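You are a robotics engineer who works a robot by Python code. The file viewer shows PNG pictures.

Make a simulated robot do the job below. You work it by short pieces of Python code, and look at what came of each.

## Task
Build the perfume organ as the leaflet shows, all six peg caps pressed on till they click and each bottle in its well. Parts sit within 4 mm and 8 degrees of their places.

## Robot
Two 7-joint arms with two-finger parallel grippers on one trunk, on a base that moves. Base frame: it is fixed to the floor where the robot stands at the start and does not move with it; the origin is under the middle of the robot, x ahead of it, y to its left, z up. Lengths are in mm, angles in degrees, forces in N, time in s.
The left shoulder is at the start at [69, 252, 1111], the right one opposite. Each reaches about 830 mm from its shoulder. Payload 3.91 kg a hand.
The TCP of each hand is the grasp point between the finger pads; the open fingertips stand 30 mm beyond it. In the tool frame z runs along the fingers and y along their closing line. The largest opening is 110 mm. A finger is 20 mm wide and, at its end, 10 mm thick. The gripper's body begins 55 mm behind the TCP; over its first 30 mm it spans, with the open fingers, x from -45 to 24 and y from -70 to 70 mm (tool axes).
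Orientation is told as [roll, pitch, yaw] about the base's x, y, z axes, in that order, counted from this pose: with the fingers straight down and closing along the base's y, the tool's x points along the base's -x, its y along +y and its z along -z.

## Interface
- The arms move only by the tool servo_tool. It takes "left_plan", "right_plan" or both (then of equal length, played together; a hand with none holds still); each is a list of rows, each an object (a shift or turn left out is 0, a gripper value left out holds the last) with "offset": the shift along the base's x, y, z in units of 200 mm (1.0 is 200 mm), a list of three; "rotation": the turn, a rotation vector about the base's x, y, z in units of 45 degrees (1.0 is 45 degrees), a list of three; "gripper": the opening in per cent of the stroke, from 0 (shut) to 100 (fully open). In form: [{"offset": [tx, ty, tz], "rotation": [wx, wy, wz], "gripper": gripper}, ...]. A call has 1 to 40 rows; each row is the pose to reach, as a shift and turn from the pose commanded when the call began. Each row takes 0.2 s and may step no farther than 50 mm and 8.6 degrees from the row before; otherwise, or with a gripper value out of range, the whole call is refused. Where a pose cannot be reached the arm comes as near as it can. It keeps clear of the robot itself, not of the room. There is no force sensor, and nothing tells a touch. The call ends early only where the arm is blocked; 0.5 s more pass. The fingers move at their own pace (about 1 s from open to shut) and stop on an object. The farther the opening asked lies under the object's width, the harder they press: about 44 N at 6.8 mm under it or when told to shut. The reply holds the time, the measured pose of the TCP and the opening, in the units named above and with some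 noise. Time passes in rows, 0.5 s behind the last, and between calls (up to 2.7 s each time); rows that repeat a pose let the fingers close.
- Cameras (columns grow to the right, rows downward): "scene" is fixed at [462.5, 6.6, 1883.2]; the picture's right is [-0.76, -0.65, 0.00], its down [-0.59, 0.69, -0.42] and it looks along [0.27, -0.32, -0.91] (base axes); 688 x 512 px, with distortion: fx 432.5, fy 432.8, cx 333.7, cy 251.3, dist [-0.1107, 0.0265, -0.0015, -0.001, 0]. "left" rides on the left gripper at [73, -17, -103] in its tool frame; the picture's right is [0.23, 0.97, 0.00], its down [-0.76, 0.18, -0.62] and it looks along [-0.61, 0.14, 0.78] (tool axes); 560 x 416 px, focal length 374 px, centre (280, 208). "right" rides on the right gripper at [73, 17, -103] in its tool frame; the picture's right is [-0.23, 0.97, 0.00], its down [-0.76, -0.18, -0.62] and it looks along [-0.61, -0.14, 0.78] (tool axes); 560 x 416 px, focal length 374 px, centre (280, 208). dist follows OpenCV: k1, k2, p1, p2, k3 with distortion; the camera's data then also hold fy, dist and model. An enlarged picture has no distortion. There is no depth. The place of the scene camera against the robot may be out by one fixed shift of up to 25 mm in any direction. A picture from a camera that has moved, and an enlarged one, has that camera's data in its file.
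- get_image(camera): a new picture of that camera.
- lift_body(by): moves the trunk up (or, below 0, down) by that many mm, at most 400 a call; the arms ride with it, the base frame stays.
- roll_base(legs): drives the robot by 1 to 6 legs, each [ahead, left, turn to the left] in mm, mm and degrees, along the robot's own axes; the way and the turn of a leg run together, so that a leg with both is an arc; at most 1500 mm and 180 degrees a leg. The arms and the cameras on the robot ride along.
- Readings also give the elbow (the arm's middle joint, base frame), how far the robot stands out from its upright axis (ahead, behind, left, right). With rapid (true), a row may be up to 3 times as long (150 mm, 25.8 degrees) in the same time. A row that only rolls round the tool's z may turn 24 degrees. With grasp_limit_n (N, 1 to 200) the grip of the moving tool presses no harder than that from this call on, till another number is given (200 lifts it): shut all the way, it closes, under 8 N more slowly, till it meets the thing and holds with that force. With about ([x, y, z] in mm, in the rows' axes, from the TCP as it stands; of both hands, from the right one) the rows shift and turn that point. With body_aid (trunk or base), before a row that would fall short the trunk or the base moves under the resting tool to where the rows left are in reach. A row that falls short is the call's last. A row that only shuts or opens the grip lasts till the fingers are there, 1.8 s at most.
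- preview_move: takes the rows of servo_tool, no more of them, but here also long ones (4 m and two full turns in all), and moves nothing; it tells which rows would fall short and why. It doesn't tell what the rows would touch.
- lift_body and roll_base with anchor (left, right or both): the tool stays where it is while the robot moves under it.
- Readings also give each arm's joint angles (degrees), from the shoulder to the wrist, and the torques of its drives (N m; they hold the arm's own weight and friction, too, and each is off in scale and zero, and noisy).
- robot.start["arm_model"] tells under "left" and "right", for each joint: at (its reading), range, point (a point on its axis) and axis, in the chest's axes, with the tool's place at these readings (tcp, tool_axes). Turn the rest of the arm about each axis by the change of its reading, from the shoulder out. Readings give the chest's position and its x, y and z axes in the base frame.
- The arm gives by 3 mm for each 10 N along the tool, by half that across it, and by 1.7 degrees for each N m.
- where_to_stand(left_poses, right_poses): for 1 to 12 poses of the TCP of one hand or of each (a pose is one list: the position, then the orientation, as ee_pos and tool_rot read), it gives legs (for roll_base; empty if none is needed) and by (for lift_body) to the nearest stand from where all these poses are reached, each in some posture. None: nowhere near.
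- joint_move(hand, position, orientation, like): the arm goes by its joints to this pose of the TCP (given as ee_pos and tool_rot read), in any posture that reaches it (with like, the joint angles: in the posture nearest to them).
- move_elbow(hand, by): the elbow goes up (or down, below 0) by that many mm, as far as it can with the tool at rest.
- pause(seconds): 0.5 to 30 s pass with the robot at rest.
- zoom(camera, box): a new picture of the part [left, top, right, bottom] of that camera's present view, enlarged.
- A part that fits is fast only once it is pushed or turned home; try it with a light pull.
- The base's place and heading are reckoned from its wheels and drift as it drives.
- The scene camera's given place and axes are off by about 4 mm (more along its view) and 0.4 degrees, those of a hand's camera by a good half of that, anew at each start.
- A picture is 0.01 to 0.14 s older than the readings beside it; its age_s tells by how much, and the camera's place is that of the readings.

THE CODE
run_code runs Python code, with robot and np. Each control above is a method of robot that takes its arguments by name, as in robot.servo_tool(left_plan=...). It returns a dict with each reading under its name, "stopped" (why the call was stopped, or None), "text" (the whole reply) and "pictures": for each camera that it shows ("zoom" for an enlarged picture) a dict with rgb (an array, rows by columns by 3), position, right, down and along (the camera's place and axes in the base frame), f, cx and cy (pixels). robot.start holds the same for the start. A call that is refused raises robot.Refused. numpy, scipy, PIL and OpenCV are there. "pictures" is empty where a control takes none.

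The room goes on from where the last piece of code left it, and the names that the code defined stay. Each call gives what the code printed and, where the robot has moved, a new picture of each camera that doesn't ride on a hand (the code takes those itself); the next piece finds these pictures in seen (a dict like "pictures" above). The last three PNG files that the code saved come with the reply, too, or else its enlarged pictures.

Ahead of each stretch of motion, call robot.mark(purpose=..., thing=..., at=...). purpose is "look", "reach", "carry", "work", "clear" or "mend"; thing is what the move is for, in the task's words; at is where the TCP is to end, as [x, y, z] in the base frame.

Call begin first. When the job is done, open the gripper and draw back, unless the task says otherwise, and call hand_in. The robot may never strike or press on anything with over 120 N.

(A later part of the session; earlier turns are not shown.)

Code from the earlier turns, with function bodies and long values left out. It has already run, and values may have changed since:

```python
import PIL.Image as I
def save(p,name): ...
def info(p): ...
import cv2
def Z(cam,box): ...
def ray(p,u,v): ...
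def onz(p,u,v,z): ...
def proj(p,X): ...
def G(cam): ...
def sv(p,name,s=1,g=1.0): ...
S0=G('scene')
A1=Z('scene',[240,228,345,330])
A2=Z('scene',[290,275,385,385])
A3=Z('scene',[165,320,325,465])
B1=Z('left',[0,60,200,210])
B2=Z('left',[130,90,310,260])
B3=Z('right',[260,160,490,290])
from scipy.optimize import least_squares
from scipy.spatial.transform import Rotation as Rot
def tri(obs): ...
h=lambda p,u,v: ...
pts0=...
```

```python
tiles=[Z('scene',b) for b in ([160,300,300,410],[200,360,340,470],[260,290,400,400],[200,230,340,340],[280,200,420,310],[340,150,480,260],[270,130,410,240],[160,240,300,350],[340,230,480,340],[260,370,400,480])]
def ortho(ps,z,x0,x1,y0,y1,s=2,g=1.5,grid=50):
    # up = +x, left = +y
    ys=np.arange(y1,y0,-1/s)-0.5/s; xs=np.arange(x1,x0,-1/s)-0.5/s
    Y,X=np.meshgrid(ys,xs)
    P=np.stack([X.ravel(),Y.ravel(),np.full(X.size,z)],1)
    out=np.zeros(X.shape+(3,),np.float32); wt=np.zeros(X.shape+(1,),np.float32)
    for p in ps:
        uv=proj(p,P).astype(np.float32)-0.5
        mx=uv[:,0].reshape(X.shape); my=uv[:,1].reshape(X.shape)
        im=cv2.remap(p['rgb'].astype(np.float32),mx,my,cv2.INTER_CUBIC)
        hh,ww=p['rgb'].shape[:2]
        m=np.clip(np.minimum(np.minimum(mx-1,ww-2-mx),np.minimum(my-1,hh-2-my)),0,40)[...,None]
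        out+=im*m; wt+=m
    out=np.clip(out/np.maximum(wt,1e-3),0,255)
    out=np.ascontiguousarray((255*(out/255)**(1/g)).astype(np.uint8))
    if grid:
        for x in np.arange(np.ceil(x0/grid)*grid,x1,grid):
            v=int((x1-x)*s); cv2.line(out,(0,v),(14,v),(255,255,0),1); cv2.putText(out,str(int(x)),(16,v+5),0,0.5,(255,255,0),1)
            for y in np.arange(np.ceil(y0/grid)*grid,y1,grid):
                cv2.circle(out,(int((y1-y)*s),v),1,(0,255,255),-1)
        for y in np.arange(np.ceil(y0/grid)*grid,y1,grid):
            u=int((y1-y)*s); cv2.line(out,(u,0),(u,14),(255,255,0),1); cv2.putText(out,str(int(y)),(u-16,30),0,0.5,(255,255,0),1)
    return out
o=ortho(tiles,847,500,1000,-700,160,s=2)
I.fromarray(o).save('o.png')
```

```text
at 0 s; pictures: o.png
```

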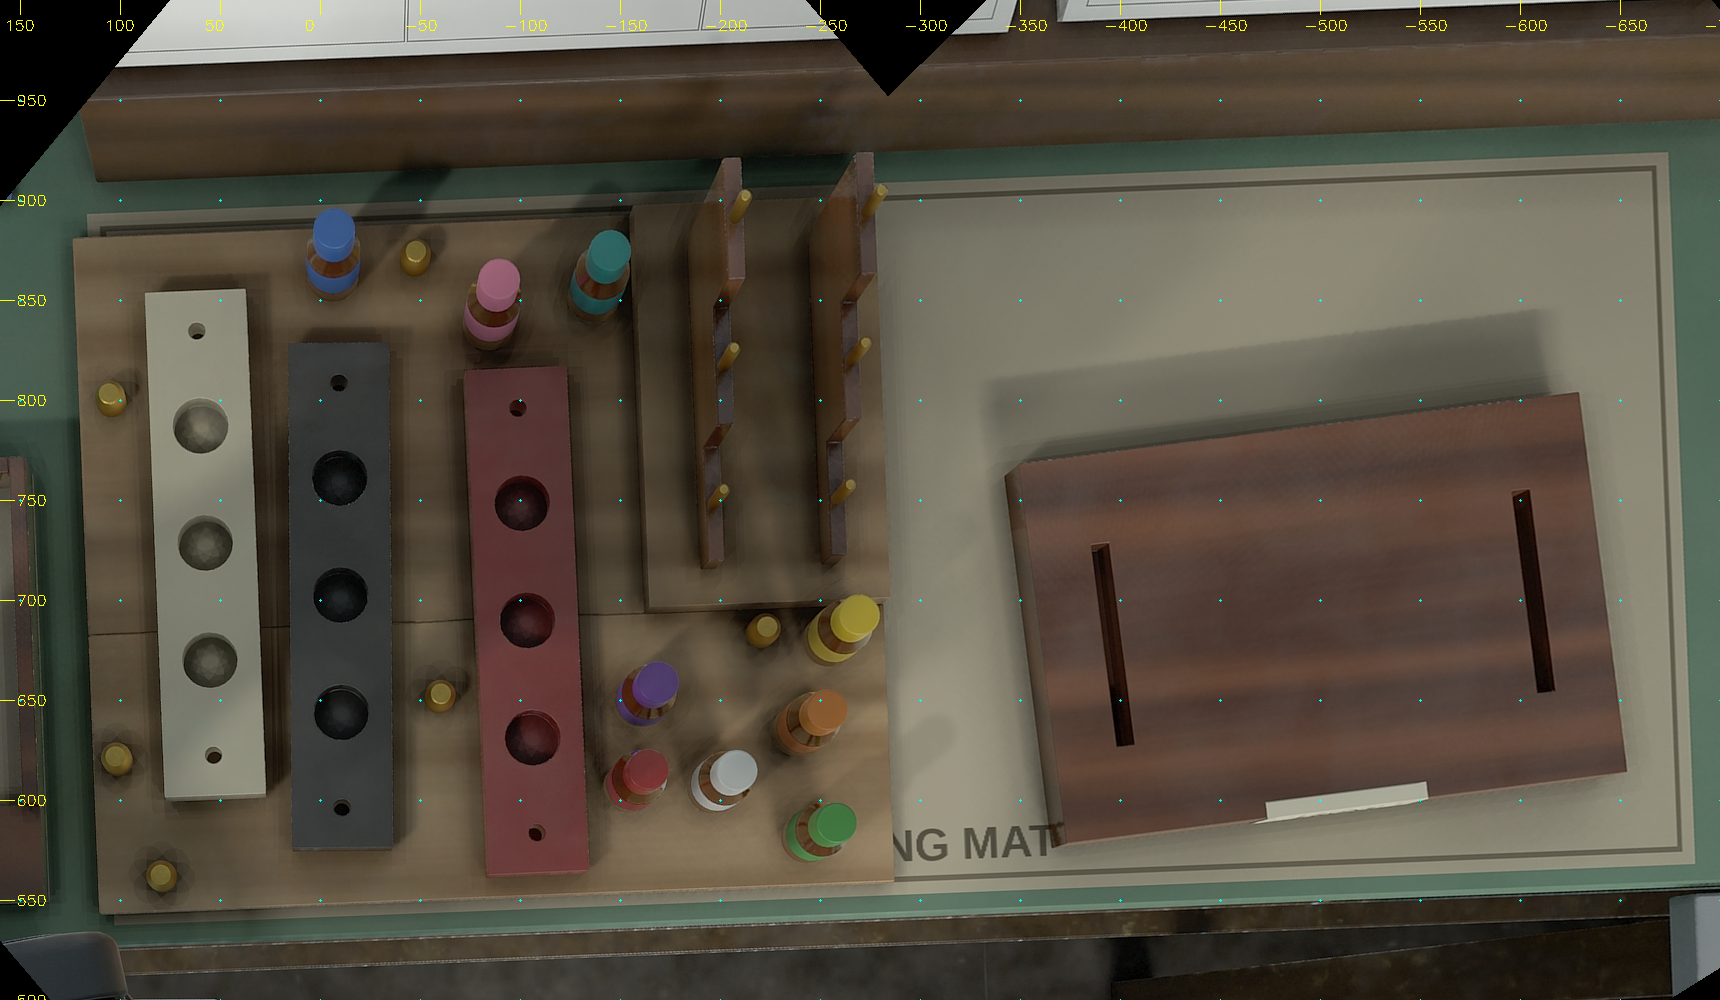

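```python
o=ortho([S0],0,-300,900,-1000,500,s=0.8,g=2.2,grid=100)
I.fromarray(o).save('o.png')
o=ortho([S0],830,-200,1200,-1200,500,s=0.8,g=1.8,grid=100)
I.fromarray(o).save('o2.png')
poses=[[800,104,865,0,0,0],[562,80,865,0,0,0],[870,-48,865,0,0,0],[865,-7,900,0,0,0],[765,-600,1000,0,0,7],[645,-615,915,0,0,7],[750,-494,975,0,0,97],[635,-508,900,0,0,97],[728,57,865,0,0,0],[865,-7,1000,0,0,0]]
r=robot.where_to_stand(right_poses=poses); print(r['text'])
poses2=[p[:5]+[-83] if p[5]==97 else p for p in poses]
r=robot.where_to_stand(right_poses=poses2); print(r['text'])
r=robot.where_to_stand(left_poses=poses); print(r['text'])
```

```text
legs: [[300.0, 0.0, 0.0], [0.0, 0.0, 15.0]]
by: 0.0
legs: [[300.0, 0.0, 0.0], [0.0, 0.0, 15.0]]
by: 0.0
legs: [[300.0, -450.0, 0.0], [0.0, 0.0, -15.0]]
by: 0.0
at 0 s; pictures: scene, o.png, o2.png
```

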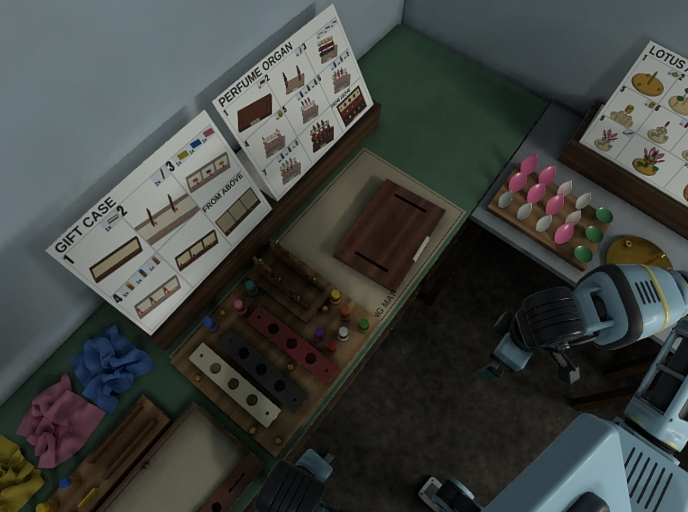

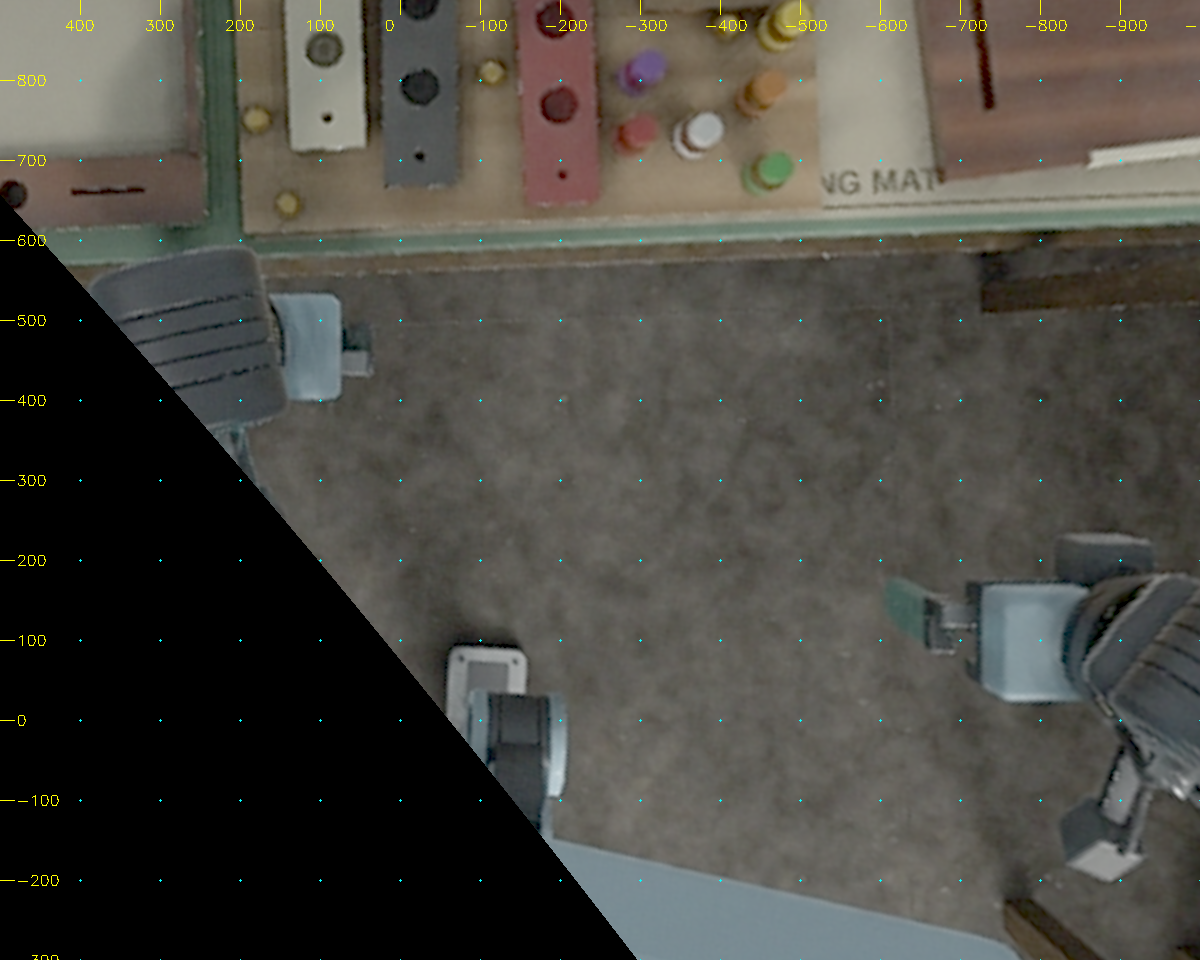

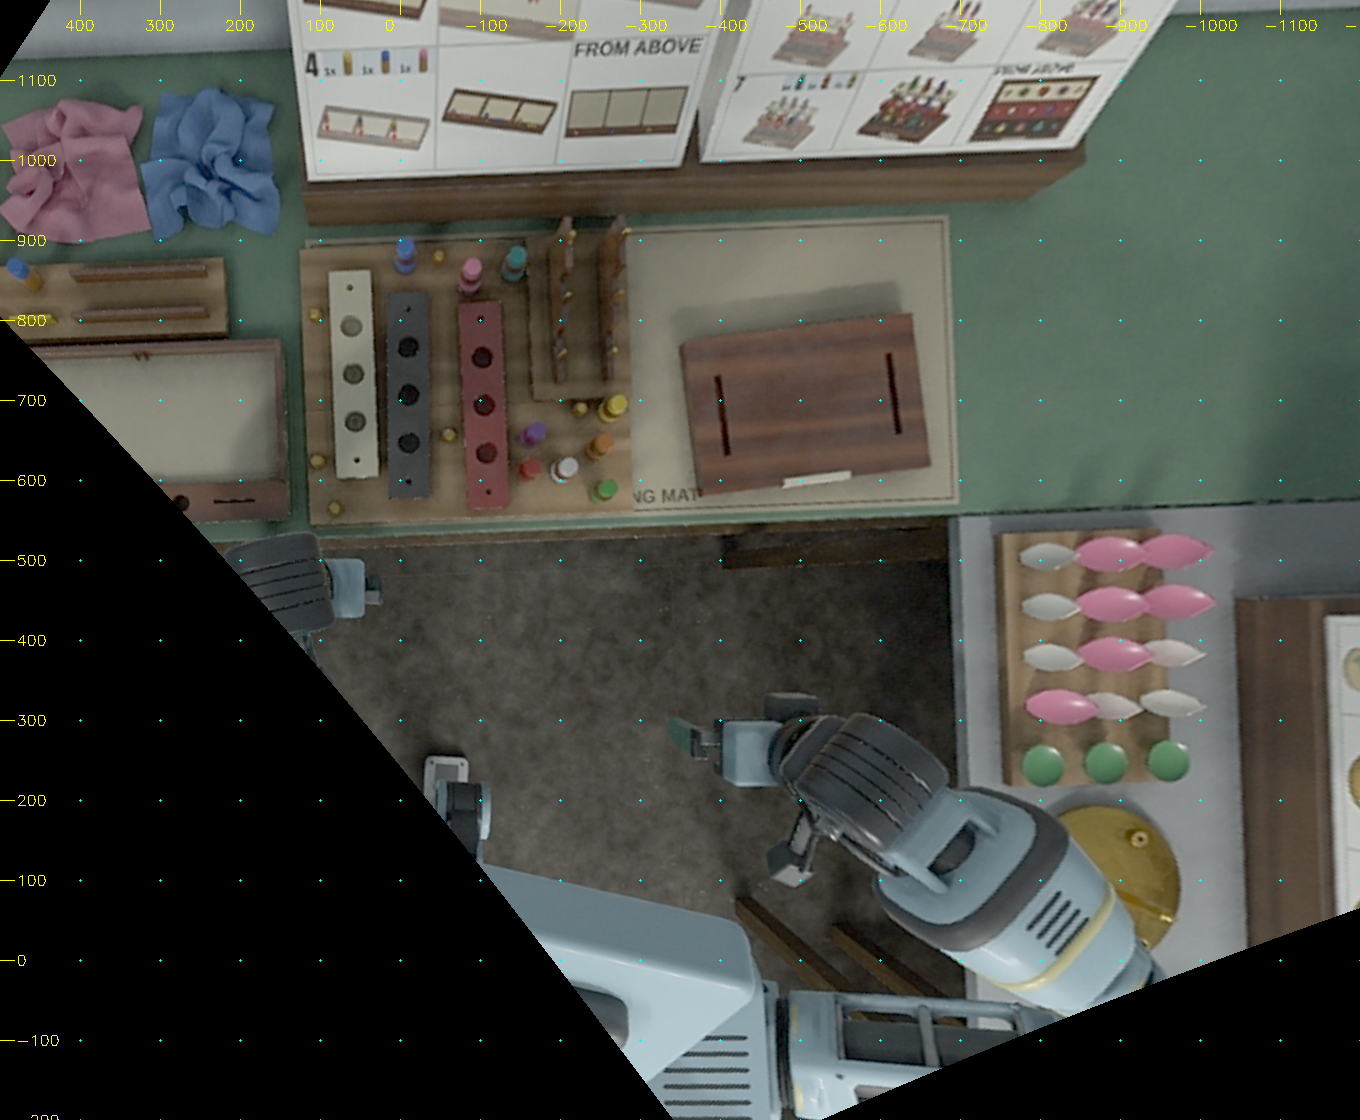

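```python
AM=robot.start['arm_model']
def fk(side,q):
    m=AM[side]; T=np.eye(4); P=[]
    for i in range(7):
        a=np.array(m['axis'][i]); a=a/np.linalg.norm(a); p=np.array(m['point'][i])
        Rm=Rot.from_rotvec(a*np.radians(q[i]-m['at'][i])).as_matrix()
        Ti=np.eye(4); Ti[:3,:3]=Rm; Ti[:3,3]=p-Rm@p
        P.append(T[:3,:3]@p+T[:3,3]); T=T@Ti
    return T[:3,:3]@np.array(m['tcp'])+T[:3,3], T[:3,:3]@np.array(m['tool_axes']).T, P
D0=np.diag([-1.,1,-1])
def Rrpy(r): return Rot.from_euler('xyz',r,degrees=True).as_matrix()@D0
def rpy(R): return Rot.from_matrix(R@D0).as_euler('xyz',degrees=True)
CP=np.array(robot.start['chest position']); CA=np.array(robot.start['chest axes']).T
def Rz(a): return Rot.from_euler('z',a,degrees=True).as_matrix()
def ik(side,pos,R,stand,q0,w=0.02):
    Rb=Rz(stand[2]); cp=Rb@CP+np.array([stand[0],stand[1],0]); ca=Rb@CA
    pt=ca.T@(np.array(pos,float)-cp); Rt=ca.T@R
    rg=np.array(AM[side]['range'])
    def f(q):
        p,Rr,_=fk(side,q)
        return np.r_[p-pt,200*Rot.from_matrix(Rr@Rt.T).as_rotvec(),w*(q-q0)]
    s=least_squares(f,np.clip(q0,rg[:,0]+3.1,rg[:,1]-3.1),bounds=(rg[:,0]+3,rg[:,1]-3),max_nfev=60)
    return s.x,np.linalg.norm(s.fun[:6]),ca@fk(side,s.x)[2][3]+cp
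q0=np.array(AM['right']['at'])
for st in [(300,0,15),(300,-60,10),(320,-100,15),(320,-120,20)]:
    print(st)
    for P in [(800,104,865),(562,80,865),(870,-48,865),(865,-7,900),(790,-194,910),(585,-248,900),(678,-396,910),(704,-606,910),(645,-615,915),(765,-600,1000),(635,-508,900)]:
        s=''
        for yaw in (7,-20,-83,-173):
            qq=q0.copy(); qq[6]-=yaw
            q,e,el=ik('right',P,Rrpy([0,0,yaw]),st,qq)
            s+=f' | {yaw}: e{e:4.0f} q4 {q[3]:4.0f} q6 {q[5]:4.0f} q7 {q[6]:4.0f}'
        print(P,s,el.round())
```

```text
53. -317. 1097.]
(562, 80, 865)  | 7: e  99 q4  141 q6   65 q7  -66 | -20: e  99 q4  141 q6   65 q7  -39 | -83: e  99 q4  141 q6   65 q7   24 | -173: e  99 q4  141 q6   65 q7  114 [ 753. -317. 1095.]
(870, -48, 865)  | 7: e   0 q4   95 q6   73 q7 -115 | -20: e   0 q4   95 q6   73 q7  -88 | -83: e   0 q4   95 q6   73 q7  -25 | -173: e   0 q4   95 q6   73 q7   65 [ 751. -319. 1143.]
(865, -7, 900)  | 7: e  15 q4   97 q6   85 q7 -111 | -20: e  15 q4   97 q6   85 q7  -84 | -83: e  15 q4   97 q6   85 q7  -21 | -173: e  15 q4   97 q6   85 q7   69 [ 753. -317. 1100.]
(790, -194, 910)  | 7: e   0 q4  123 q6   60 q7 -120 | -20: e   0 q4  123 q6   60 q7  -93 | -83: e   0 q4  123 q6   60 q7  -30 | -173: e   0 q4  123 q6   60 q7   60 [ 657. -429. 1249.]
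(585, -248, 900)  | 7: e  84 q4  141 q6   76 q7 -123 | -20: e  84 q4  141 q6   75 q7  -96 | -83: e  84 q4  141 q6   75 q7  -33 | -173: e  84 q4  141 q6   76 q7   57 [ 565. -525. 1174.]
(678, -396, 910)  | 7: e   0 q4  135 q6   45 q7 -155 | -20: e   0 q4  135 q6   45 q7 -128 | -83: e   0 q4  135 q6   45 q7  -65 | -173: e   0 q4  135 q6   45 q7   25 [ 472. -490. 1310.]
(704, -606, 910)  | 7: e  55 q4  107 q6   87 q7 -169 | -20: e   0 q4   97 q6  108 q7 -166 | -83: e   0 q4   97 q6  108 q7 -103 | -173: e   0 q4   97 q6  108 q7  -13 [ 414. -545. 1013.]
(645, -615, 915)  | 7: e  64 q4  114 q6   89 q7 -169 | -20: e   0 q4  103 q6  106 q7 -169 | -83: e   0 q4  103 q6  110 q7 -107 | -173: e   0 q4  103 q6  110 q7  -17 [ 364. -536. 1006.]
(765, -600, 1000)  | 7: e  55 q4   97 q6   97 q7 -169 | -20: e   0 q4   87 q6   76 q7 -169 | -83: e   0 q4   86 q6   74 q7 -107 | -173: e   0 q4   86 q6   74 q7  -17 [ 474. -522. 1258.]
(635, -508, 900)  | 7: e  14 q4  127 q6   86 q7 -169 | -20: e   0 q4  125 q6  112 q7 -151 | -83: e   0 q4  125 q6  112 q7  -88 | -173: e   0 q4  125 q6  112 q7    2 [ 346. -522.  983.]
(300, -60, 10)
(800, 104, 865)  | 7: e 164 q4  113 q6   54 q7  -99 | -20: e 164 q4  113 q6   54 q7  -71 | -83: e 164 q4  113 q6   54 q7   -8 | -173: e 164 q4  113 q6   54 q7   82 [ 724. -415. 1096.]
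(562, 80, 865)  | 7: e 161 q4  139 q6   55 q7  -72 | -20: e 161 q4  139 q6   55 q7  -45 | -83: e 161 q4  139 q6   55 q7   18 | -173: e 161 q4  139 q6   55 q7  108 [ 723. -416. 1094.]
(870, -48, 865)  | 7: e  65 q4  100 q6   70 q7 -113 | -20: e  65 q4  100 q6   70 q7  -86 | -83: e  65 q4  100 q6   70 q7  -23 | -173: e  65 q4  100 q6   70 q7   67 [ 724. -415. 1097.]
(865, -7, 900)  | 7: e  90 q4  102 q6   70 q7 -110 | -20: e  90 q4  102 q6   70 q7  -83 | -83: e  90 q4  102 q6   70 q7  -20 | -173: e  90 q4  102 q6   70 q7   70 [ 724. -415. 1099.]
(790, -194, 910)  | 7: e   0 q4  116 q6   57 q7 -116 | -20: e   0 q4  116 q6   57 q7  -89 | -83: e   0 q4  116 q6   57 q7  -26 | -173: e   0 q4  116 q6   57 q7   64 [ 677. -432. 1261.]
(585, -248, 900)  | 7: e  66 q4  141 q6   50 q7 -106 | -20: e  66 q4  141 q6   50 q7  -79 | -83: e  65 q4  141 q6   50 q7  -17 | -173: e  65 q4  141 q6   50 q7   73 [ 648. -446. 1293.]
(678, -396, 910)  | 7: e   0 q4  138 q6   98 q7 -134 | -20: e   0 q4  138 q6   98 q7 -107 | -83: e   0 q4  138 q6   98 q7  -44 | -173: e   0 q4  138 q6   98 q7   46 [ 471. -621. 1059.]
(704, -606, 910)  | 7: e  20 q4  111 q6   88 q7 -169 | -20: e   0 q4  108 q6  107 q7 -152 | -83: e   0 q4  108 q6  107 q7  -89 | -173: e   0 q4  108 q6  107 q7    1 [ 407. -617. 1016.]
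(645, -615, 915)  | 7: e  28 q4  119 q6   89 q7 -169 | -20: e   0 q4  115 q6  112 q7 -156 | -83: e   0 q4  115 q6  112 q7  -93 | -173: e   0 q4  115 q6  112 q7   -3 [ 356. -605.  997.]
(765, -600, 1000)  | 7: e  20 q4   99 q6  103 q7 -169 | -20: e   0 q4   96 q6  112 q7 -150 | -83: e   0 q4   96 q6  112 q7  -87 | -173: e   0 q4   96 q6  112 q7    3 [ 478. -622. 1078.]
(635, -508, 900)  | 7: e   0 q4  134 q6  111 q7 -162 | -20: e   0 q4  134 q6  111 q7 -135 | -83: e   0 q4  134 q6  111 q7  -72 | -173: e   0 q4  134 q6  111 q7   18 [ 360. -602.  987.]
(320, -100, 15)
(800, 104, 865)  | 7: e 162 q4  113 q6   54 q7  -93 | -20: e 162 q4  113 q6   54 q7  -66 | -83: e 162 q4  113 q6   54 q7   -3 | -173: e 161 q4  113 q6   54 q7   87 [ 773. -417. 1096.]
(562, 80, 865)  | 7: e 176 q4  139 q6   53 q7  -67 | -20: e 176 q4  139 q6   53 q7  -40 | -83: e 176 q4  139 q6   53 q7   23 | -173: e 176 q4  139 q6   53 q7  113 [ 773. -417. 1094.]
(870, -48, 865)  | 7: e  55 q4  102 q6   72 q7 -106 | -20: e  55 q4  102 q6   72 q7  -79 | -83: e  55 q4  102 q6   72 q7  -16 | -173: e  55 q4  102 q6   72 q7   74 [ 773. -417. 1097.]
(865, -7, 900)  | 7: e  81 q4  104 q6   72 q7 -104 | -20: e  82 q4  104 q6   72 q7  -77 | -83: e  82 q4  104 q6   72 q7  -14 | -173: e  81 q4  104 q6   72 q7   76 [ 773. -417. 1100.]
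(790, -194, 910)  | 7: e   0 q4  122 q6   54 q7 -106 | -20: e   0 q4  122 q6   54 q7  -79 | -83: e   0 q4  122 q6   54 q7  -16 | -173: e   0 q4  122 q6   54 q7   74 [ 720. -440. 1273.]
(585, -248, 900)  | 7: e  84 q4  141 q6   59 q7  -90 | -20: e  84 q4  141 q6   59 q7  -63 | -83: e  84 q4  141 q6   59 q7    0 | -173: e  84 q4  141 q6   59 q7   90 [ 732. -436. 1255.]
(678, -396, 910)  | 7: e  25 q4  141 q6  104 q7 -129 | -20: e  25 q4  141 q6  104 q7 -102 | -83: e  25 q4  141 q6  104 q7  -39 | -173: e  25 q4  141 q6  104 q7   51 [ 523. -643. 1033.]
(704, -606, 910)  | 7: e   8 q4  120 q6   88 q7 -169 | -20: e   0 q4  119 q6  112 q7 -148 | -83: e   0 q4  119 q6  112 q7  -85 | -173: e   0 q4  119 q6  112 q7    5 [ 417. -636.  992.]
(645, -615, 915)  | 7: e  19 q4  128 q6   81 q7 -169 | -20: e   0 q4  125 q6   45 q7 -160 | -83: e   0 q4  125 q6   45 q7  -97 | -173: e   0 q4  125 q6   45 q7   -7 [ 420. -588. 1315.]
(765, -600, 1000)  | 7: e   2 q4  109 q6  106 q7 -169 | -20: e   0 q4  108 q6   69 q7 -153 | -83: e   0 q4  108 q6   69 q7  -90 | -173: e   0 q4  108 q6   69 q7   -0 [ 472. -610. 1285.]
(635, -508, 900)  | 7: e   9 q4  141 q6   37 q7 -162 | -20: e   9 q4  141 q6   37 q7 -135 | -83: e   9 q4  141 q6   37 q7  -72 | -173: e   9 q4  141 q6   37 q7   18 [ 462. -575. 1333.]
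(320, -120, 20)
(800, 104, 865)  | 7: e 145 q4  111 q6   57 q7  -90 | -20: e 145 q4  111 q6   57 q7  -63 | -83: e 145 q4  111 q6   57 q7   -0 | -173: e 145 q4  111 q6   57 q7   90 [ 799. -396. 1096.]
(562, 80, 865)  | 7: e 170 q4  137 q6   54 q7  -64 | -20: e 170 q4  137 q6   54 q7  -37 | -83: e 170 q4  137 q6   54 q7   26 | -173: e 169 q4  137 q6   54 q7  116 [ 799. -397. 1095.]
(870, -48, 865)  | 7: e  36 q4  100 q6   76 q7 -103 | -20: e  36 q4  100 q6   76 q7  -76 | -83: e  36 q4  100 q6   76 q7  -13 | -173: e  36 q4  100 q6   76 q7   77 [ 799. -396. 1097.]
(865, -7, 900)  | 7: e  63 q4  102 q6   76 q7 -101 | -20: e  63 q4  102 q6   76 q7  -74 | -83: e  63 q4  102 q6   76 q7  -11 | -173: e  63 q4  102 q6   76 q7   79 [ 799. -396. 1100.]
(790, -194, 910)  | 7: e   0 q4  125 q6   54 q7 -102 | -20: e   0 q4  125 q6   54 q7  -75 | -83: e   0 q4  125 q6   54 q7  -12 | -173: e   0 q4  125 q6   54 q7   78 [ 740. -443. 1276.]
(585, -248, 900)  | 7: e  93 q4  141 q6   61 q7  -83 | -20: e  93 q4  141 q6   61 q7  -56 | -83: e  93 q4  141 q6   61 q7    7 | -173: e  93 q4  141 q6   61 q7   97 [ 766. -415. 1244.]
(678, -396, 910)  | 7: e  40 q4  141 q6  110 q7 -127 | -20: e  40 q4  141 q6  110 q7 -100 | -83: e  40 q4  141 q6  110 q7  -37 | -173: e  40 q4  141 q6  110 q7   53 [ 545. -641. 1005.]
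(704, -606, 910)  | 7: e   6 q4  124 q6   87 q7 -169 | -20: e   0 q4  123 q6  112 q7 -147 | -83: e   0 q4  123 q6  112 q7  -84 | -173: e   0 q4  123 q6  112 q7    6 [ 417. -641.  991.]
(645, -615, 915)  | 7: e  19 q4  131 q6   80 q7 -169 | -20: e   0 q4  129 q6   43 q7 -160 | -83: e   0 q4  129 q6   43 q7  -97 | -173: e   0 q4  129 q6   43 q7   -7 [ 425. -589. 1320.]
(765, -600, 1000)  | 7: e   0 q4  113 q6   97 q7 -169 | -20: e   0 q4  113 q6   66 q7 -153 | -83: e   0 q4  113 q6   66 q7  -90 | -173: e   0 q4  113 q6   66 q7   -0 [ 477. -608. 1300.]
(635, -508, 900)  | 7: e  22 q4  141 q6   36 q7 -168 | -20: e  22 q4  141 q6   36 q7 -141 | -83: e  22 q4  141 q6   36 q7  -78 | -173: e  22 q4  141 q6   36 q7   12 [ 480. -578. 1337.]
at 0 s; pictures: none, as the robot has not moved
```

```python
def unit(a): a=np.array(a,float); return a/np.linalg.norm(a,axis=-1,keepdims=True)
def rotm(a,th):
    th=np.asarray(th); K=np.array([[0,-a[2],a[1]],[a[2],0,-a[0]],[-a[1],a[0],0]])
    return np.eye(3)+np.sin(th)[...,None,None]*K+(1-np.cos(th))[...,None,None]*(K@K)
def sub1(a,u,v):
    up=u-(u@a)[...,None]*a; vp=v-(v@a)[...,None]*a
    return np.arctan2(np.cross(up,vp)@a,np.sum(up*vp,-1))
def dec3(R,a1,a2,a3):
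    v=R@a3; c=v@a1
    A=a1@a3-(a1@a2)*(a2@a3); B=a1@np.cross(a2,a3); C=c-(a1@a2)*(a2@a3)
    ph=np.arctan2(B,A); ac=np.arccos(np.clip(C/np.hypot(A,B),-1,1)); out=[]
    for s in (1,-1):
        t2=ph+s*ac; R2=rotm(a2,t2)
        t1=sub1(a1,R2@a3,v)
        t3=sub1(a3,np.swapaxes(R,-1,-2)@a1,np.swapaxes(R2,-1,-2)@a1)
        out.append(np.stack([t1,t2,t3],-1))
    return out
class Arm:
    def __init__(s,side):
        m=AM[side]; s.a=unit(m['axis']); s.p=np.array(m['point']); s.at=np.array(m['at']); s.rg=np.array(m['range'])
        s.S=s.p[1]; s.W=s.p[5]; s.Rt=np.array(m['tool_axes']).T; s.L=np.linalg.norm(np.array(m['tcp'])-s.W)
        s.q4=np.linspace(15,150,200); R4=rotm(s.a[3],np.radians(s.q4-s.at[3]))
        s.d=np.linalg.norm(R4@(s.W-s.p[3])+s.p[3]-s.S,axis=1)
    def sols(s,pos,R,stand,cp0=None,ca0=None,n=72):
        cp0=CP if cp0 is None else cp0; ca0=CA if ca0 is None else ca0
        Rb=Rz(stand[2]); cp=Rb@cp0+np.array([stand[0],stand[1],0]); ca=Rb@ca0
        pt=ca.T@(np.array(pos,float)-cp); Rt=ca.T@R
        w=pt-s.L*Rt[:,2]-s.S; d=np.linalg.norm(w)
        if d>s.d.max() or d<s.d.min(): return None
        q4=np.interp(-d,-s.d,s.q4); R4=rotm(s.a[3],np.radians(q4-s.at[3])); w0=R4@(s.W-s.p[3])+s.p[3]-s.S
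        u=w/d; u0=unit(w0); ax=np.cross(u0,u); Ra=rotm(unit(ax),np.arctan2(np.linalg.norm(ax),u0@u))
        Rs=rotm(u,np.linspace(0,2*np.pi,n,endpoint=False))@Ra
        el=(Rs@(s.p[3]-s.S)+s.S)@ca.T+cp
        Rw=np.swapaxes(Rs@R4,-1,-2)@Rt@s.Rt.T
        Q=[];E=[]
        for a in dec3(Rs,*s.a[:3]):
            for b in dec3(Rw,*s.a[4:]):
                q=np.degrees(np.c_[a,np.zeros(n),b])+s.at; q[:,3]=q4
                mid=s.rg.mean(1); q=(q-mid+180)%360-180+mid
                Q.append(q);E.append(el)
        Q=np.concatenate(Q);E=np.concatenate(E)
        M=np.minimum(Q-s.rg[:,0],s.rg[:,1]-Q); M[:,3]=np.minimum(Q[:,3]-30,144-Q[:,3])
        return Q,E,M
    def margin(s,pos,R,stand,no7=False,**k):
        r=s.sols(pos,R,stand,**k)
        if r is None: return -99,None,None
        Q,E,M=r; m=(M[:,:6] if no7 else M).min(1); m=np.where((E[:,2]>1020)&(Q[:,5]>0),m,-90); i=m.argmax()
        return m[i],Q[i],E[i]
AR=Arm('right'); AL=Arm('left')
print(AR.d.max(),AR.d.min(),AR.L)
m,q,e=AR.margin([700,-400,900],Rrpy([0,0,0]),(300,0,15)); print(m,q,e)
Pk=[(800,104,865),(621,102,865),(562,80,865),(562,80,950),(870,-48,865),(865,-7,900),(865,-7,1000),(585,-248,900),(605,-155,900),(605,-155,1000),(678,-396,910),(620,-403,920),(645,-615,915),(765,-600,1000)]
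res={}
for nm,A in (('R',AR),('L',AL)):
    out=[]
    for x in (200,230,260,290,320):
        for y in (range(-150,201,50) if nm=='R' else range(-550,-199,50)):
            for hd in (range(-10,51,10) if nm=='R' else range(-50,11,10)):
                ms=[A.margin(P,D0,(x,y,hd),no7=True,n=36)[0] for P in Pk]
                out.append((min(ms),x,y,hd,Pk[int(np.argmin(ms))]))
    out.sort(reverse=True); res[nm]=out
    for o in out[:14]: print(nm,o)
```

```text
642.3768005014822 224.9618516707936 190.02239341719704
12.947071078250104 [ 110.17  109.32  -87.42  131.05  -91.57   83.78 -143.13] [ 437.78 -559.26 1124.11]
R (np.float64(6.80617284825118), 230, 50, 0, (585, -248, 900))
R (np.float64(6.074019593190798), 230, 0, 0, (585, -248, 900))
R (np.float64(5.613357194610501), 260, 50, -10, (800, 104, 865))
R (np.float64(4.920572272090652), 200, 50, 10, (585, -248, 900))
R (np.float64(4.0720764485394625), 200, -50, 10, (585, -248, 900))
R (np.float64(3.6012791135354405), 200, 0, 10, (585, -248, 900))
R (np.float64(3.5756517454135803), 290, 50, -10, (585, -248, 900))
R (np.float64(3.4137412310813886), 260, 100, 0, (765, -600, 1000))
R (np.float64(0.960172183937317), 260, 50, 0, (585, -248, 900))
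R (np.float64(0.8399202420324059), 260, -50, 0, (800, 104, 865))
R (np.float64(0.7350672100732254), 230, 100, 10, (765, -600, 1000))
R (np.float64(0.2245603307156614), 320, 100, -10, (585, -248, 900))
R (np.float64(0.1624909034004247), 260, 0, 0, (585, -248, 900))
R (np.float64(-0.7099769342495961), 290, 0, -10, (800, 104, 865))
L (np.float64(6.064312668874464), 230, -500, 0, (585, -248, 900))
L (np.float64(3.962391503167879), 200, -450, -10, (585, -248, 900))
L (np.float64(3.6876408146640074), 290, -550, 10, (585, -248, 900))
L (np.float64(3.628156170198082), 200, -500, -10, (585, -248, 900))
L (np.float64(3.0815007480072154), 290, -500, 10, (585, -248, 900))
L (np.float64(2.2754699923937807), 230, -450, 0, (765, -600, 1000))
L (np.float64(1.100621421348535), 260, -450, 0, (585, -248, 900))
L (np.float64(1.09312620626568), 260, -550, 0, (585, -248, 900))
L (np.float64(0.5256869682020806), 260, -500, 10, (765, -600, 1000))
L (np.float64(0.43748720306024325), 230, -400, -10, (585, -248, 900))
L (np.float64(0.1528222116202187), 260, -500, 0, (585, -248, 900))
L (np.float64(-0.1203610198612921), 200, -350, -20, (605, -155, 900))
L (np.float64(-0.38467858650056996), 200, -400, -10, (765, -600, 1000))
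L (np.float64(-0.6271472387441008), 230, -550, -10, (585, -248, 900))
at 0 s; pictures: none, as the robot has not moved
```

```python
Pk2=[(800,104,865),(621,102,865),(562,80,865),(652,-60,865),(870,-48,865),(685,-222,865),(865,-7,900),(865,-7,1000),(585,-248,900),(605,-155,900),(728,57,865),(790,-194,910),(793,-255,990),(678,-396,910),(704,-606,910),(704,-606,960),(620,-403,920),(645,-615,915),(765,-600,1000),(635,-508,900),(750,-494,1030)]
for st in [(235,15,0),(225,0,5),(250,-20,0)]:
    print(st)
    for P in Pk2:
        s=''
        for yaw in (30,7,-20,-45,-83,-130,-173):
            m,q,e=AR.margin(P,Rrpy([0,0,yaw]),st)
            s+=f' |{yaw}:{m:4.0f}'
        m,q,e=AR.margin(P,Rrpy([0,0,-83]),st)
        print(P,s,None if q is None else q.round(),None if q is None else e.round())
```

```text
-24.] [ 469. -516. 1190.]
(605, -155, 900)  |30:  11 |7:  11 |-20:  11 |-45:  11 |-83:  11 |-130:  11 |-173:  11 [-48. 135.  71. 133. -89.  77. -11.] [ 555. -451. 1160.]
(728, 57, 865)  |30:  28 |7:  28 |-20:  28 |-45:  28 |-83:  28 |-130:  28 |-173:  28 [113.   5. -92.  83. -95.  87. -19.] [ 636. -237. 1076.]
(790, -194, 910)  |30:  15 |7:  37 |-20:  37 |-45:  37 |-83:  37 |-130:  37 |-173:  37 [ 131.   37. -110.   92.  -80.   78.  -45.] [ 583. -414. 1161.]
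(793, -255, 990)  |30:   8 |7:  28 |-20:  28 |-45:  28 |-83:  28 |-130:  28 |-173:  28 [ 142.   43. -112.   90.  -73.   84.  -54.] [ 550. -444. 1202.]
(678, -396, 910)  |30:  10 |7:  21 |-20:  32 |-45:  32 |-83:  32 |-130:  32 |-173:  32 [-12. 115.  27. 112. -78.  68. -63.] [ 423. -533. 1208.]
(704, -606, 910)  |30:  33 |7:  33 |-20:  33 |-45:  33 |-83:  39 |-130:  39 |-173:  39 [ -19.  108.   30.   75.  -73.   75. -103.] [ 409. -548. 1171.]
(704, -606, 960)  |30:  32 |7:  32 |-20:  32 |-45:  31 |-83:  36 |-130:  36 |-173:  36 [  -9.  111.   23.   75.  -69.   79. -104.] [ 405. -543. 1197.]
(620, -403, 920)  |30:   9 |7:  21 |-20:  21 |-45:  21 |-83:  21 |-130:  21 |-173:  21 [ -0.  99.  24. 123. -86.  81. -60.] [ 360. -563. 1154.]
(645, -615, 915)  |30:  33 |7:  33 |-20:  33 |-45:  33 |-83:  41 |-130:  41 |-173:  41 [  16.  105.   -4.   86.  -74.   74. -102.] [ 352. -560. 1183.]
(765, -600, 1000)  |30:  27 |7:  27 |-20:  27 |-45:  27 |-83:  27 |-130:  27 |-173:  27 [ -26.  120.   42.   57.  -67.   86. -108.] [ 469. -514. 1199.]
(635, -508, 900)  |30:  21 |7:  21 |-20:  29 |-45:  37 |-83:  37 |-130:  37 |-173:  37 [ 19. 107.  -7. 107. -79.  69. -82.] [ 349. -557. 1196.]
(750, -494, 1030)  |30:  18 |7:  18 |-20:  23 |-45:  28 |-83:  28 |-130:  28 |-173:  28 [-14. 119.  39.  81. -68.  87. -87.] [ 442. -518. 1226.]
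(225, 0, 5)
(800, 104, 865)  |30:  18 |7:  18 |-20:  18 |-45:  18 |-83:  18 |-130:  18 |-173:  18 [114.  -5. -92.  53. -93.  86. -34.] [ 636. -157. 1079.]
(621, 102, 865)  |30:  26 |7:  26 |-20:  26 |-45:  26 |-83:  26 |-130:  26 |-173:  26 [113.   3. -93.  98. -97.  87.   3.] [ 645. -205. 1073.]
(562, 80, 865)  |30:  28 |7:  28 |-20:  28 |-45:  28 |-83:  28 |-130:  28 |-173:  28 [114.   5. -96. 111. -97.  86.  15.] [ 647. -216. 1079.]
(652, -60, 865)  |30:  27 |7:  27 |-20:  27 |-45:  27 |-83:  27 |-130:  27 |-173:  27 [ 134.   27. -116.  117.  -87.   67.   -6.] [ 628. -343. 1175.]
(870, -48, 865)  |30:  11 |7:  27 |-20:  27 |-45:  27 |-83:  27 |-130:  27 |-173:  27 [ 120.   12. -104.   57.  -82.   79.  -48.] [ 650. -257. 1108.]
(685, -222, 865)  |30:  24 |7:  24 |-20:  24 |-45:  24 |-83:  24 |-130:  24 |-173:  24 [ 133.   55. -118.  120.  -91.   72.  -29.] [ 548. -482. 1150.]
(865, -7, 900)  |30:  13 |7:  23 |-20:  23 |-45:  23 |-83:  23 |-130:  23 |-173:  23 [ 124.    6. -106.   53.  -77.   81.  -47.] [ 648. -223. 1131.]
(865, -7, 1000)  |30:  12 |7:  21 |-20:  21 |-45:  21 |-83:  21 |-130:  21 |-173:  21 [ 135.    5. -108.   51.  -67.   87.  -49.] [ 638. -217. 1192.]
(585, -248, 900)  |30:   3 |7:   3 |-20:   3 |-45:   3 |-83:   3 |-130:   3 |-173:   3 [-25. 115.  45. 141. -90.  71. -21.] [ 484. -523. 1188.]
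(605, -155, 900)  |30:   9 |7:   9 |-20:   9 |-45:   9 |-83:   9 |-130:   9 |-173:   9 [-36. 135.  58. 135. -87.  68.  -8.] [ 570. -440. 1204.]
(728, 57, 865)  |30:  32 |7:  32 |-20:  32 |-45:  32 |-83:  32 |-130:  32 |-173:  32 [119.   9. -99.  85. -89.  81. -16.] [ 650. -237. 1105.]
(790, -194, 910)  |30:  18 |7:  37 |-20:  37 |-45:  37 |-83:  37 |-130:  37 |-173:  37 [ 132.   42. -110.   95.  -81.   78.  -42.] [ 593. -424. 1160.]
(793, -255, 990)  |30:  10 |7:  27 |-20:  27 |-45:  27 |-83:  27 |-130:  27 |-173:  27 [ 143.   49. -113.   94.  -74.   85.  -51.] [ 559. -456. 1199.]
(678, -396, 910)  |30:  12 |7:  23 |-20:  28 |-45:  28 |-83:  28 |-130:  28 |-173:  28 [-24. 100.  47. 116. -87.  82. -59.] [ 420. -561. 1142.]
(704, -606, 910)  |30:  35 |7:  35 |-20:  35 |-45:  35 |-83:  40 |-130:  40 |-173:  40 [   4.  107.    4.   80.  -70.   72. -101.] [ 412. -556. 1186.]
(704, -606, 960)  |30:  34 |7:  34 |-20:  34 |-45:  33 |-83:  37 |-130:  37 |-173:  37 [  11.  110.    0.   79.  -67.   76. -102.] [ 407. -550. 1211.]
(620, -403, 920)  |30:  10 |7:  18 |-20:  18 |-45:  18 |-83:  18 |-130:  18 |-173:  18 [ 41.  97. -16. 126. -87.  82. -58.] [ 365. -573. 1150.]
(645, -615, 915)  |30:  35 |7:  35 |-20:  35 |-45:  35 |-83:  41 |-130:  41 |-173:  41 [  45.  105.  -33.   90.  -75.   74. -100.] [ 350. -569. 1183.]
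(765, -600, 1000)  |30:  31 |7:  31 |-20:  31 |-45:  29 |-83:  30 |-130:  31 |-173:  31 [ -12.  117.   25.   63.  -64.   83. -106.] [ 467. -525. 1213.]
(635, -508, 900)  |30:  23 |7:  23 |-20:  31 |-45:  33 |-83:  33 |-130:  33 |-173:  33 [ 31. 114. -26. 111. -74.  61. -82.] [ 365. -552. 1232.]
(750, -494, 1030)  |30:  19 |7:  19 |-20:  25 |-45:  30 |-83:  30 |-130:  30 |-173:  30 [  0. 117.  23.  85. -65.  84. -86.] [ 444. -525. 1240.]
(250, -20, 0)
(800, 104, 865)  |30:   7 |7:   7 |-20:   7 |-45:   7 |-83:   7 |-130:   7 |-173:   7 [113. -16. -91.  46. -95.  87. -35.] [ 629. -152. 1076.]
(621, 102, 865)  |30:  17 |7:  17 |-20:  17 |-45:  17 |-83:  17 |-130:  17 |-173:  17 [ 108.   -6.  -89.   93. -101.   92.    2.] [ 641. -206. 1048.]
(562, 80, 865)  |30:  19 |7:  19 |-20:  19 |-45:  19 |-83:  19 |-130:  19 |-173:  19 [ 105.   -4.  -89.  107. -103.   96.   13.] [ 639. -218. 1030.]
(652, -60, 865)  |30:  30 |7:  30 |-20:  30 |-45:  30 |-83:  30 |-130:  30 |-173:  30 [ 134.   16. -116.  114.  -85.   65.   -4.] [ 638. -340. 1183.]
(870, -48, 865)  |30:  12 |7:  24 |-20:  24 |-45:  24 |-83:  24 |-130:  24 |-173:  24 [ 121.    3. -106.   54.  -79.   78.  -47.] [ 653. -260. 1112.]
(685, -222, 865)  |30:  24 |7:  24 |-20:  24 |-45:  24 |-83:  24 |-130:  24 |-173:  24 [ 133.   45. -118.  120.  -90.   70.  -25.] [ 569. -488. 1160.]
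(865, -7, 900)  |30:  13 |7:  19 |-20:  19 |-45:  19 |-83:  19 |-130:  19 |-173:  19 [ 125.   -4. -108.   49.  -74.   80.  -47.] [ 649. -223. 1133.]
(865, -7, 1000)  |30:  12 |7:  16 |-20:  16 |-45:  16 |-83:  16 |-130:  16 |-173:  16 [ 135.   -5. -110.   46.  -63.   87.  -49.] [ 638. -216. 1194.]
(585, -248, 900)  |30:   2 |7:   2 |-20:   2 |-45:   2 |-83:   2 |-130:   2 |-173:   2 [-31. 126.  52. 142. -89.  69. -15.] [ 514. -527. 1201.]
(605, -155, 900)  |30:  11 |7:  11 |-20:  11 |-45:  11 |-83:  11 |-130:  11 |-173:  11 [ 143.   34. -120.  133.  -85.   65.   -4.] [ 590. -436. 1216.]
(728, 57, 865)  |30:  23 |7:  23 |-20:  23 |-45:  23 |-83:  23 |-130:  23 |-173:  23 [111.  -0. -90.  80. -98.  89. -16.] [ 649. -241. 1065.]
(790, -194, 910)  |30:  21 |7:  36 |-20:  36 |-45:  36 |-83:  36 |-130:  36 |-173:  36 [ 133.   33. -111.   95.  -79.   76.  -39.] [ 606. -432. 1170.]
(793, -255, 990)  |30:  14 |7:  29 |-20:  29 |-45:  29 |-83:  29 |-130:  29 |-173:  29 [ 139.   42. -107.   94.  -75.   86.  -47.] [ 573. -472. 1194.]
(678, -396, 910)  |30:   5 |7:  26 |-20:  26 |-45:  26 |-83:  26 |-130:  26 |-173:  26 [-32. 108.  54. 118. -86.  79. -54.] [ 437. -581. 1156.]
(704, -606, 910)  |30:  28 |7:  28 |-20:  28 |-45:  39 |-83:  40 |-130:  40 |-173:  40 [-10. 106.  24.  86. -76.  75. -95.] [ 404. -589. 1171.]
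(704, -606, 960)  |30:  26 |7:  26 |-20:  26 |-45:  35 |-83:  35 |-130:  35 |-173:  35 [ -0. 109.  18.  85. -73.  80. -96.] [ 400. -584. 1197.]
(620, -403, 920)  |30:   7 |7:  15 |-20:  15 |-45:  15 |-83:  15 |-130:  15 |-173:  15 [ -3. 102.  26. 129. -86.  79. -52.] [ 385. -595. 1166.]
(645, -615, 915)  |30:  28 |7:  28 |-20:  28 |-45:  39 |-83:  40 |-130:  40 |-173:  40 [ 30. 104. -16.  96. -78.  75. -95.] [ 346. -597. 1181.]
(765, -600, 1000)  |30:  28 |7:  28 |-20:  28 |-45:  30 |-83:  30 |-130:  30 |-173:  30 [-19. 117.  39.  70. -69.  85. -99.] [ 459. -560. 1205.]
(635, -508, 900)  |30:  17 |7:  17 |-20:  29 |-45:  29 |-83:  29 |-130:  29 |-173:  29 [ 44.  93. -21. 115. -90.  83. -73.] [ 344. -605. 1125.]
(750, -494, 1030)  |30:  14 |7:  13 |-20:  27 |-45:  27 |-83:  27 |-130:  27 |-173:  27 [-13. 117.  42.  89. -70.  88. -80.] [ 448. -559. 1223.]
at 0 s; pictures: none, as the robot has not moved
```

```python
T0=[]
for (u,v) in [(245,228),(230,270),(190,295),(165,335),(205,375),(260,335),(290,280),(300,320),(325,215),(345,170),(365,200),(215,320),(250,385)]:
    T0.append(Z('scene',[u,v,u+112,v+83]))
print([p['f'] for p in T0])
robot.mark(purpose='reach',thing='side stand of the perfume organ',at=[561,-311,1102])
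r=robot.roll_base(legs=[[225,15,0]])
print(r['text'])
L1=G('left'); R1=G('right')
sv(L1,'l.png',2,1.2); sv(R1,'r.png',2,1.2)
```

```text
[2639.6, 2613.7, 2569.0, 2497.0, 2463.7, 2560.8, 2616.6, 2574.5, 2634.9, 2617.9, 2609.5, 2555.4, 2481.6]
t: 2.1
left_ee_pos: [691.1, 96.5, 1077.3]
left_tool_rot: [0.0, 0.1, 0.1]
left_opening: 110.2
left_joint angles: [130.0, 24.2, -77.1, 98.9, -77.0, 105.4, -102.4]
left_joint torques: [17.44, 0.35, 9.03, -1.73, 0.03, -0.13, 0.0]
left_elbow: [599.8, 379.1, 1175.4]
right_ee_pos: [558.9, -309.5, 1101.5]
right_tool_rot: [0.0, 0.0, 0.1]
right_opening: 110.1
right_joint angles: [21.2, 116.7, 33.6, 129.0, -54.3, 90.7, -130.9]
right_joint torques: [6.66, 10.19, 5.38, -3.97, 0.02, 0.01, -0.06]
right_elbow: [340.1, -523.3, 1271.0]
trunk travel left (down, up): [-375.0, 139.0]
robot x, y, heading: [217.0, 13.3, 0.0]
stands out: [515.0, 299.0, 429.0, 621.0]
chest position: [274.8, 15.6, 1118.8]
chest axes: [[0.8746, 0.0021, -0.4849], [-0.0024, 1.0, 0.0], [0.4849, 0.0012, 0.8746]]
at 2 s; pictures: scene, l.png, r.png
```

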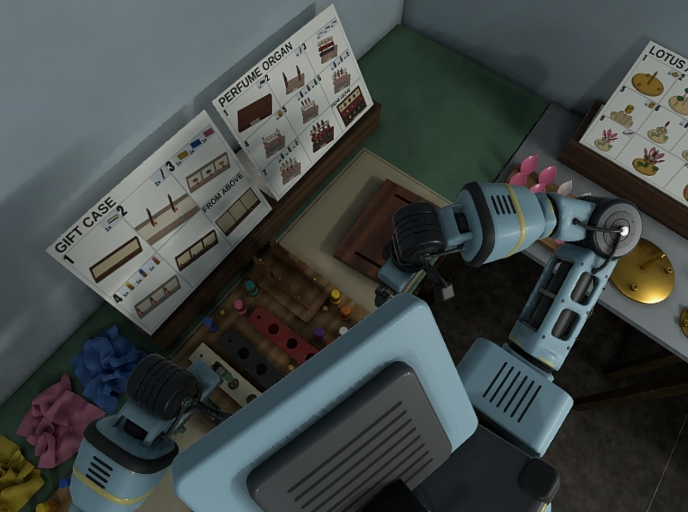

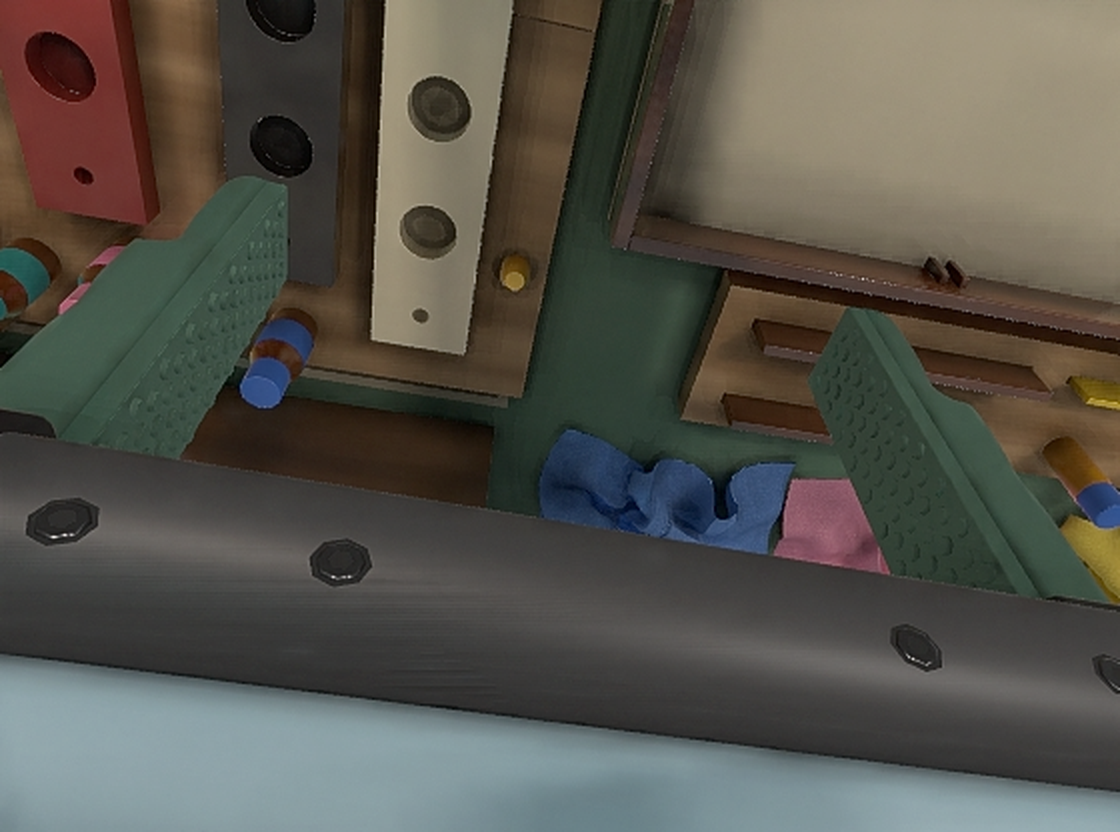

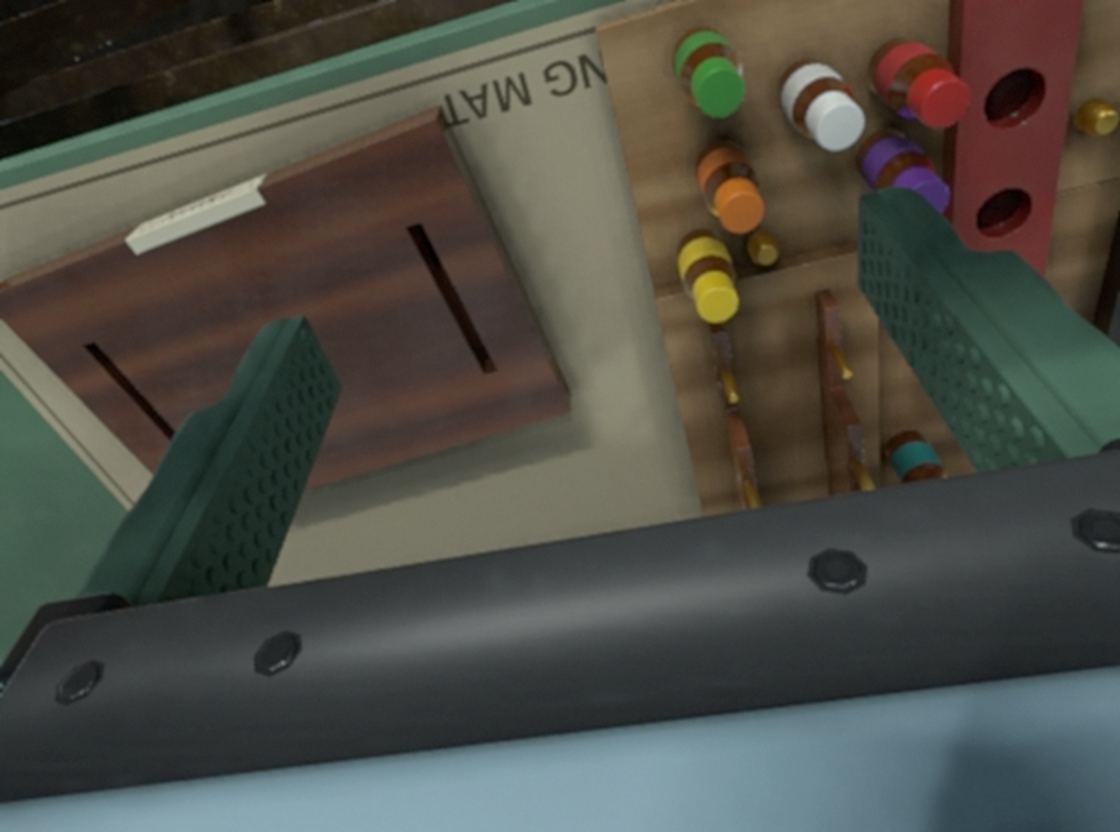

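```python
import time
def big(cam,box=None,s=4):
    W,H=(688,512) if cam=='scene' else (560,416)
    if box is None: box=[0,0,W,H*0.7]
    tw,th=W/s,H/s
    nx=max(1,int(np.ceil((box[2]-box[0]-4)/(tw-4)))); ny=max(1,int(np.ceil((box[3]-box[1]-4)/(th-4))))
    xs=np.linspace(box[0],box[2]-tw,nx) if nx>1 else [(box[0]+box[2]-tw)/2]
    ys=np.linspace(box[1],box[3]-th,ny) if ny>1 else [(box[1]+box[3]-th)/2]
    ts=[]
    for x in xs:
        for y in ys:
            x=float(np.clip(x,0,W-tw)); y=float(np.clip(y,0,H-th))
            ts.append(Z(cam,[x,y,x+tw,y+th]))
    return stitch(ts)
def stitch(ts,f=None):
    if len(ts)==1: return ts[0]
    f=f or float(np.mean([t['f'] for t in ts]))
    x0=min(-t['cx']/t['f'] for t in ts); x1=max((t['rgb'].shape[1]-t['cx'])/t['f'] for t in ts)
    y0=min(-t['cy']/t['f'] for t in ts); y1=max((t['rgb'].shape[0]-t['cy'])/t['f'] for t in ts)
    cx,cy=-x0*f,-y0*f; W=int(round((x1-x0)*f)); H=int(round((y1-y0)*f))
    out=np.zeros((H,W,3),np.float32); wt=np.zeros((H,W,1),np.float32)
    for t in ts:
        k=t['f']/f; M=np.array([[k,0,t['cx']-0.5+k*(0.5-cx)],[0,k,t['cy']-0.5+k*(0.5-cy)]])
        hh,ww=t['rgb'].shape[:2]
        m0=np.minimum.outer(np.minimum(np.arange(hh)+.2,hh-np.arange(hh)-.8),np.minimum(np.arange(ww)+.2,ww-np.arange(ww)-.8)).clip(0,12).astype(np.float32)**2
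        im=cv2.warpAffine(t['rgb'].astype(np.float32),M,(W,H),flags=cv2.INTER_CUBIC|cv2.WARP_INVERSE_MAP,borderMode=cv2.BORDER_REPLICATE)
        m=cv2.warpAffine(m0,M,(W,H),flags=cv2.INTER_LINEAR|cv2.WARP_INVERSE_MAP)[...,None]
        out+=im*m; wt+=m
    p={k:ts[0][k] for k in ('position','right','down','along')}
    p.update(f=f,cx=cx,cy=cy,rgb=np.clip(out/np.maximum(wt,1e-6),0,255).astype(np.uint8))
    return p
t=time.time()
r=robot.get_image(camera='right'); print(r.keys(), r['text'], info(r['pictures']['right'])); print(info(R1))
R1b=big('right',s=3); L1b=big('left',[0,0,370,280],s=3)
print(time.time()-t, info(R1b), R1b['rgb'].shape)
sv(R1b,'r.png',1,1.2); sv(L1b,'l.png',1,1.2)
S0b=stitch(T0); sv(S0b,'s.png',1,1.5); print(info(S0b),S0b['rgb'].shape)
```

```text
dict_keys(['stopped', 'text', 'taken', 'pictures']) taken {'position': [484.6, -294.0, 1204.1], 'right': [0.225, 0.9743, 0.0003], 'down': [0.7623, -0.1763, 0.6228], 'along': [0.6069, -0.14, -0.7824], 'f': 373.8, 'cx': 280.0, 'cy': 208.0, 'age_s': 0.033}
{'position': [484.6, -294.0, 1204.1], 'right': [0.225, 0.9743, 0.0003], 'down': [0.7623, -0.1763, 0.6228], 'along': [0.6069, -0.14, -0.7824], 'f': 373.8, 'cx': 280.0, 'cy': 208.0, 'age_s': 0.033}
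19.65711545944214 {'position': [484.6, -294.0, 1204.1], 'right': [0.225, 0.9743, 0.0003], 'down': [0.7623, -0.1763, 0.6228], 'along': [0.6069, -0.14, -0.7824], 'f': 1121.0333, 'cx': 839.8501, 'cy': 623.9186} (873, 1680, 3)
{'position': [462.5, 6.6, 1883.2], 'right': [-0.7612, -0.6486, 0.0], 'down': [-0.5894, 0.6917, -0.4174], 'along': [0.2707, -0.3177, -0.9087], 'f': 2571.8615, 'cx': 1042.1344, 'cy': 489.5369} (1823, 1907, 3)
at 2 s; pictures: r.png, l.png, s.png
```

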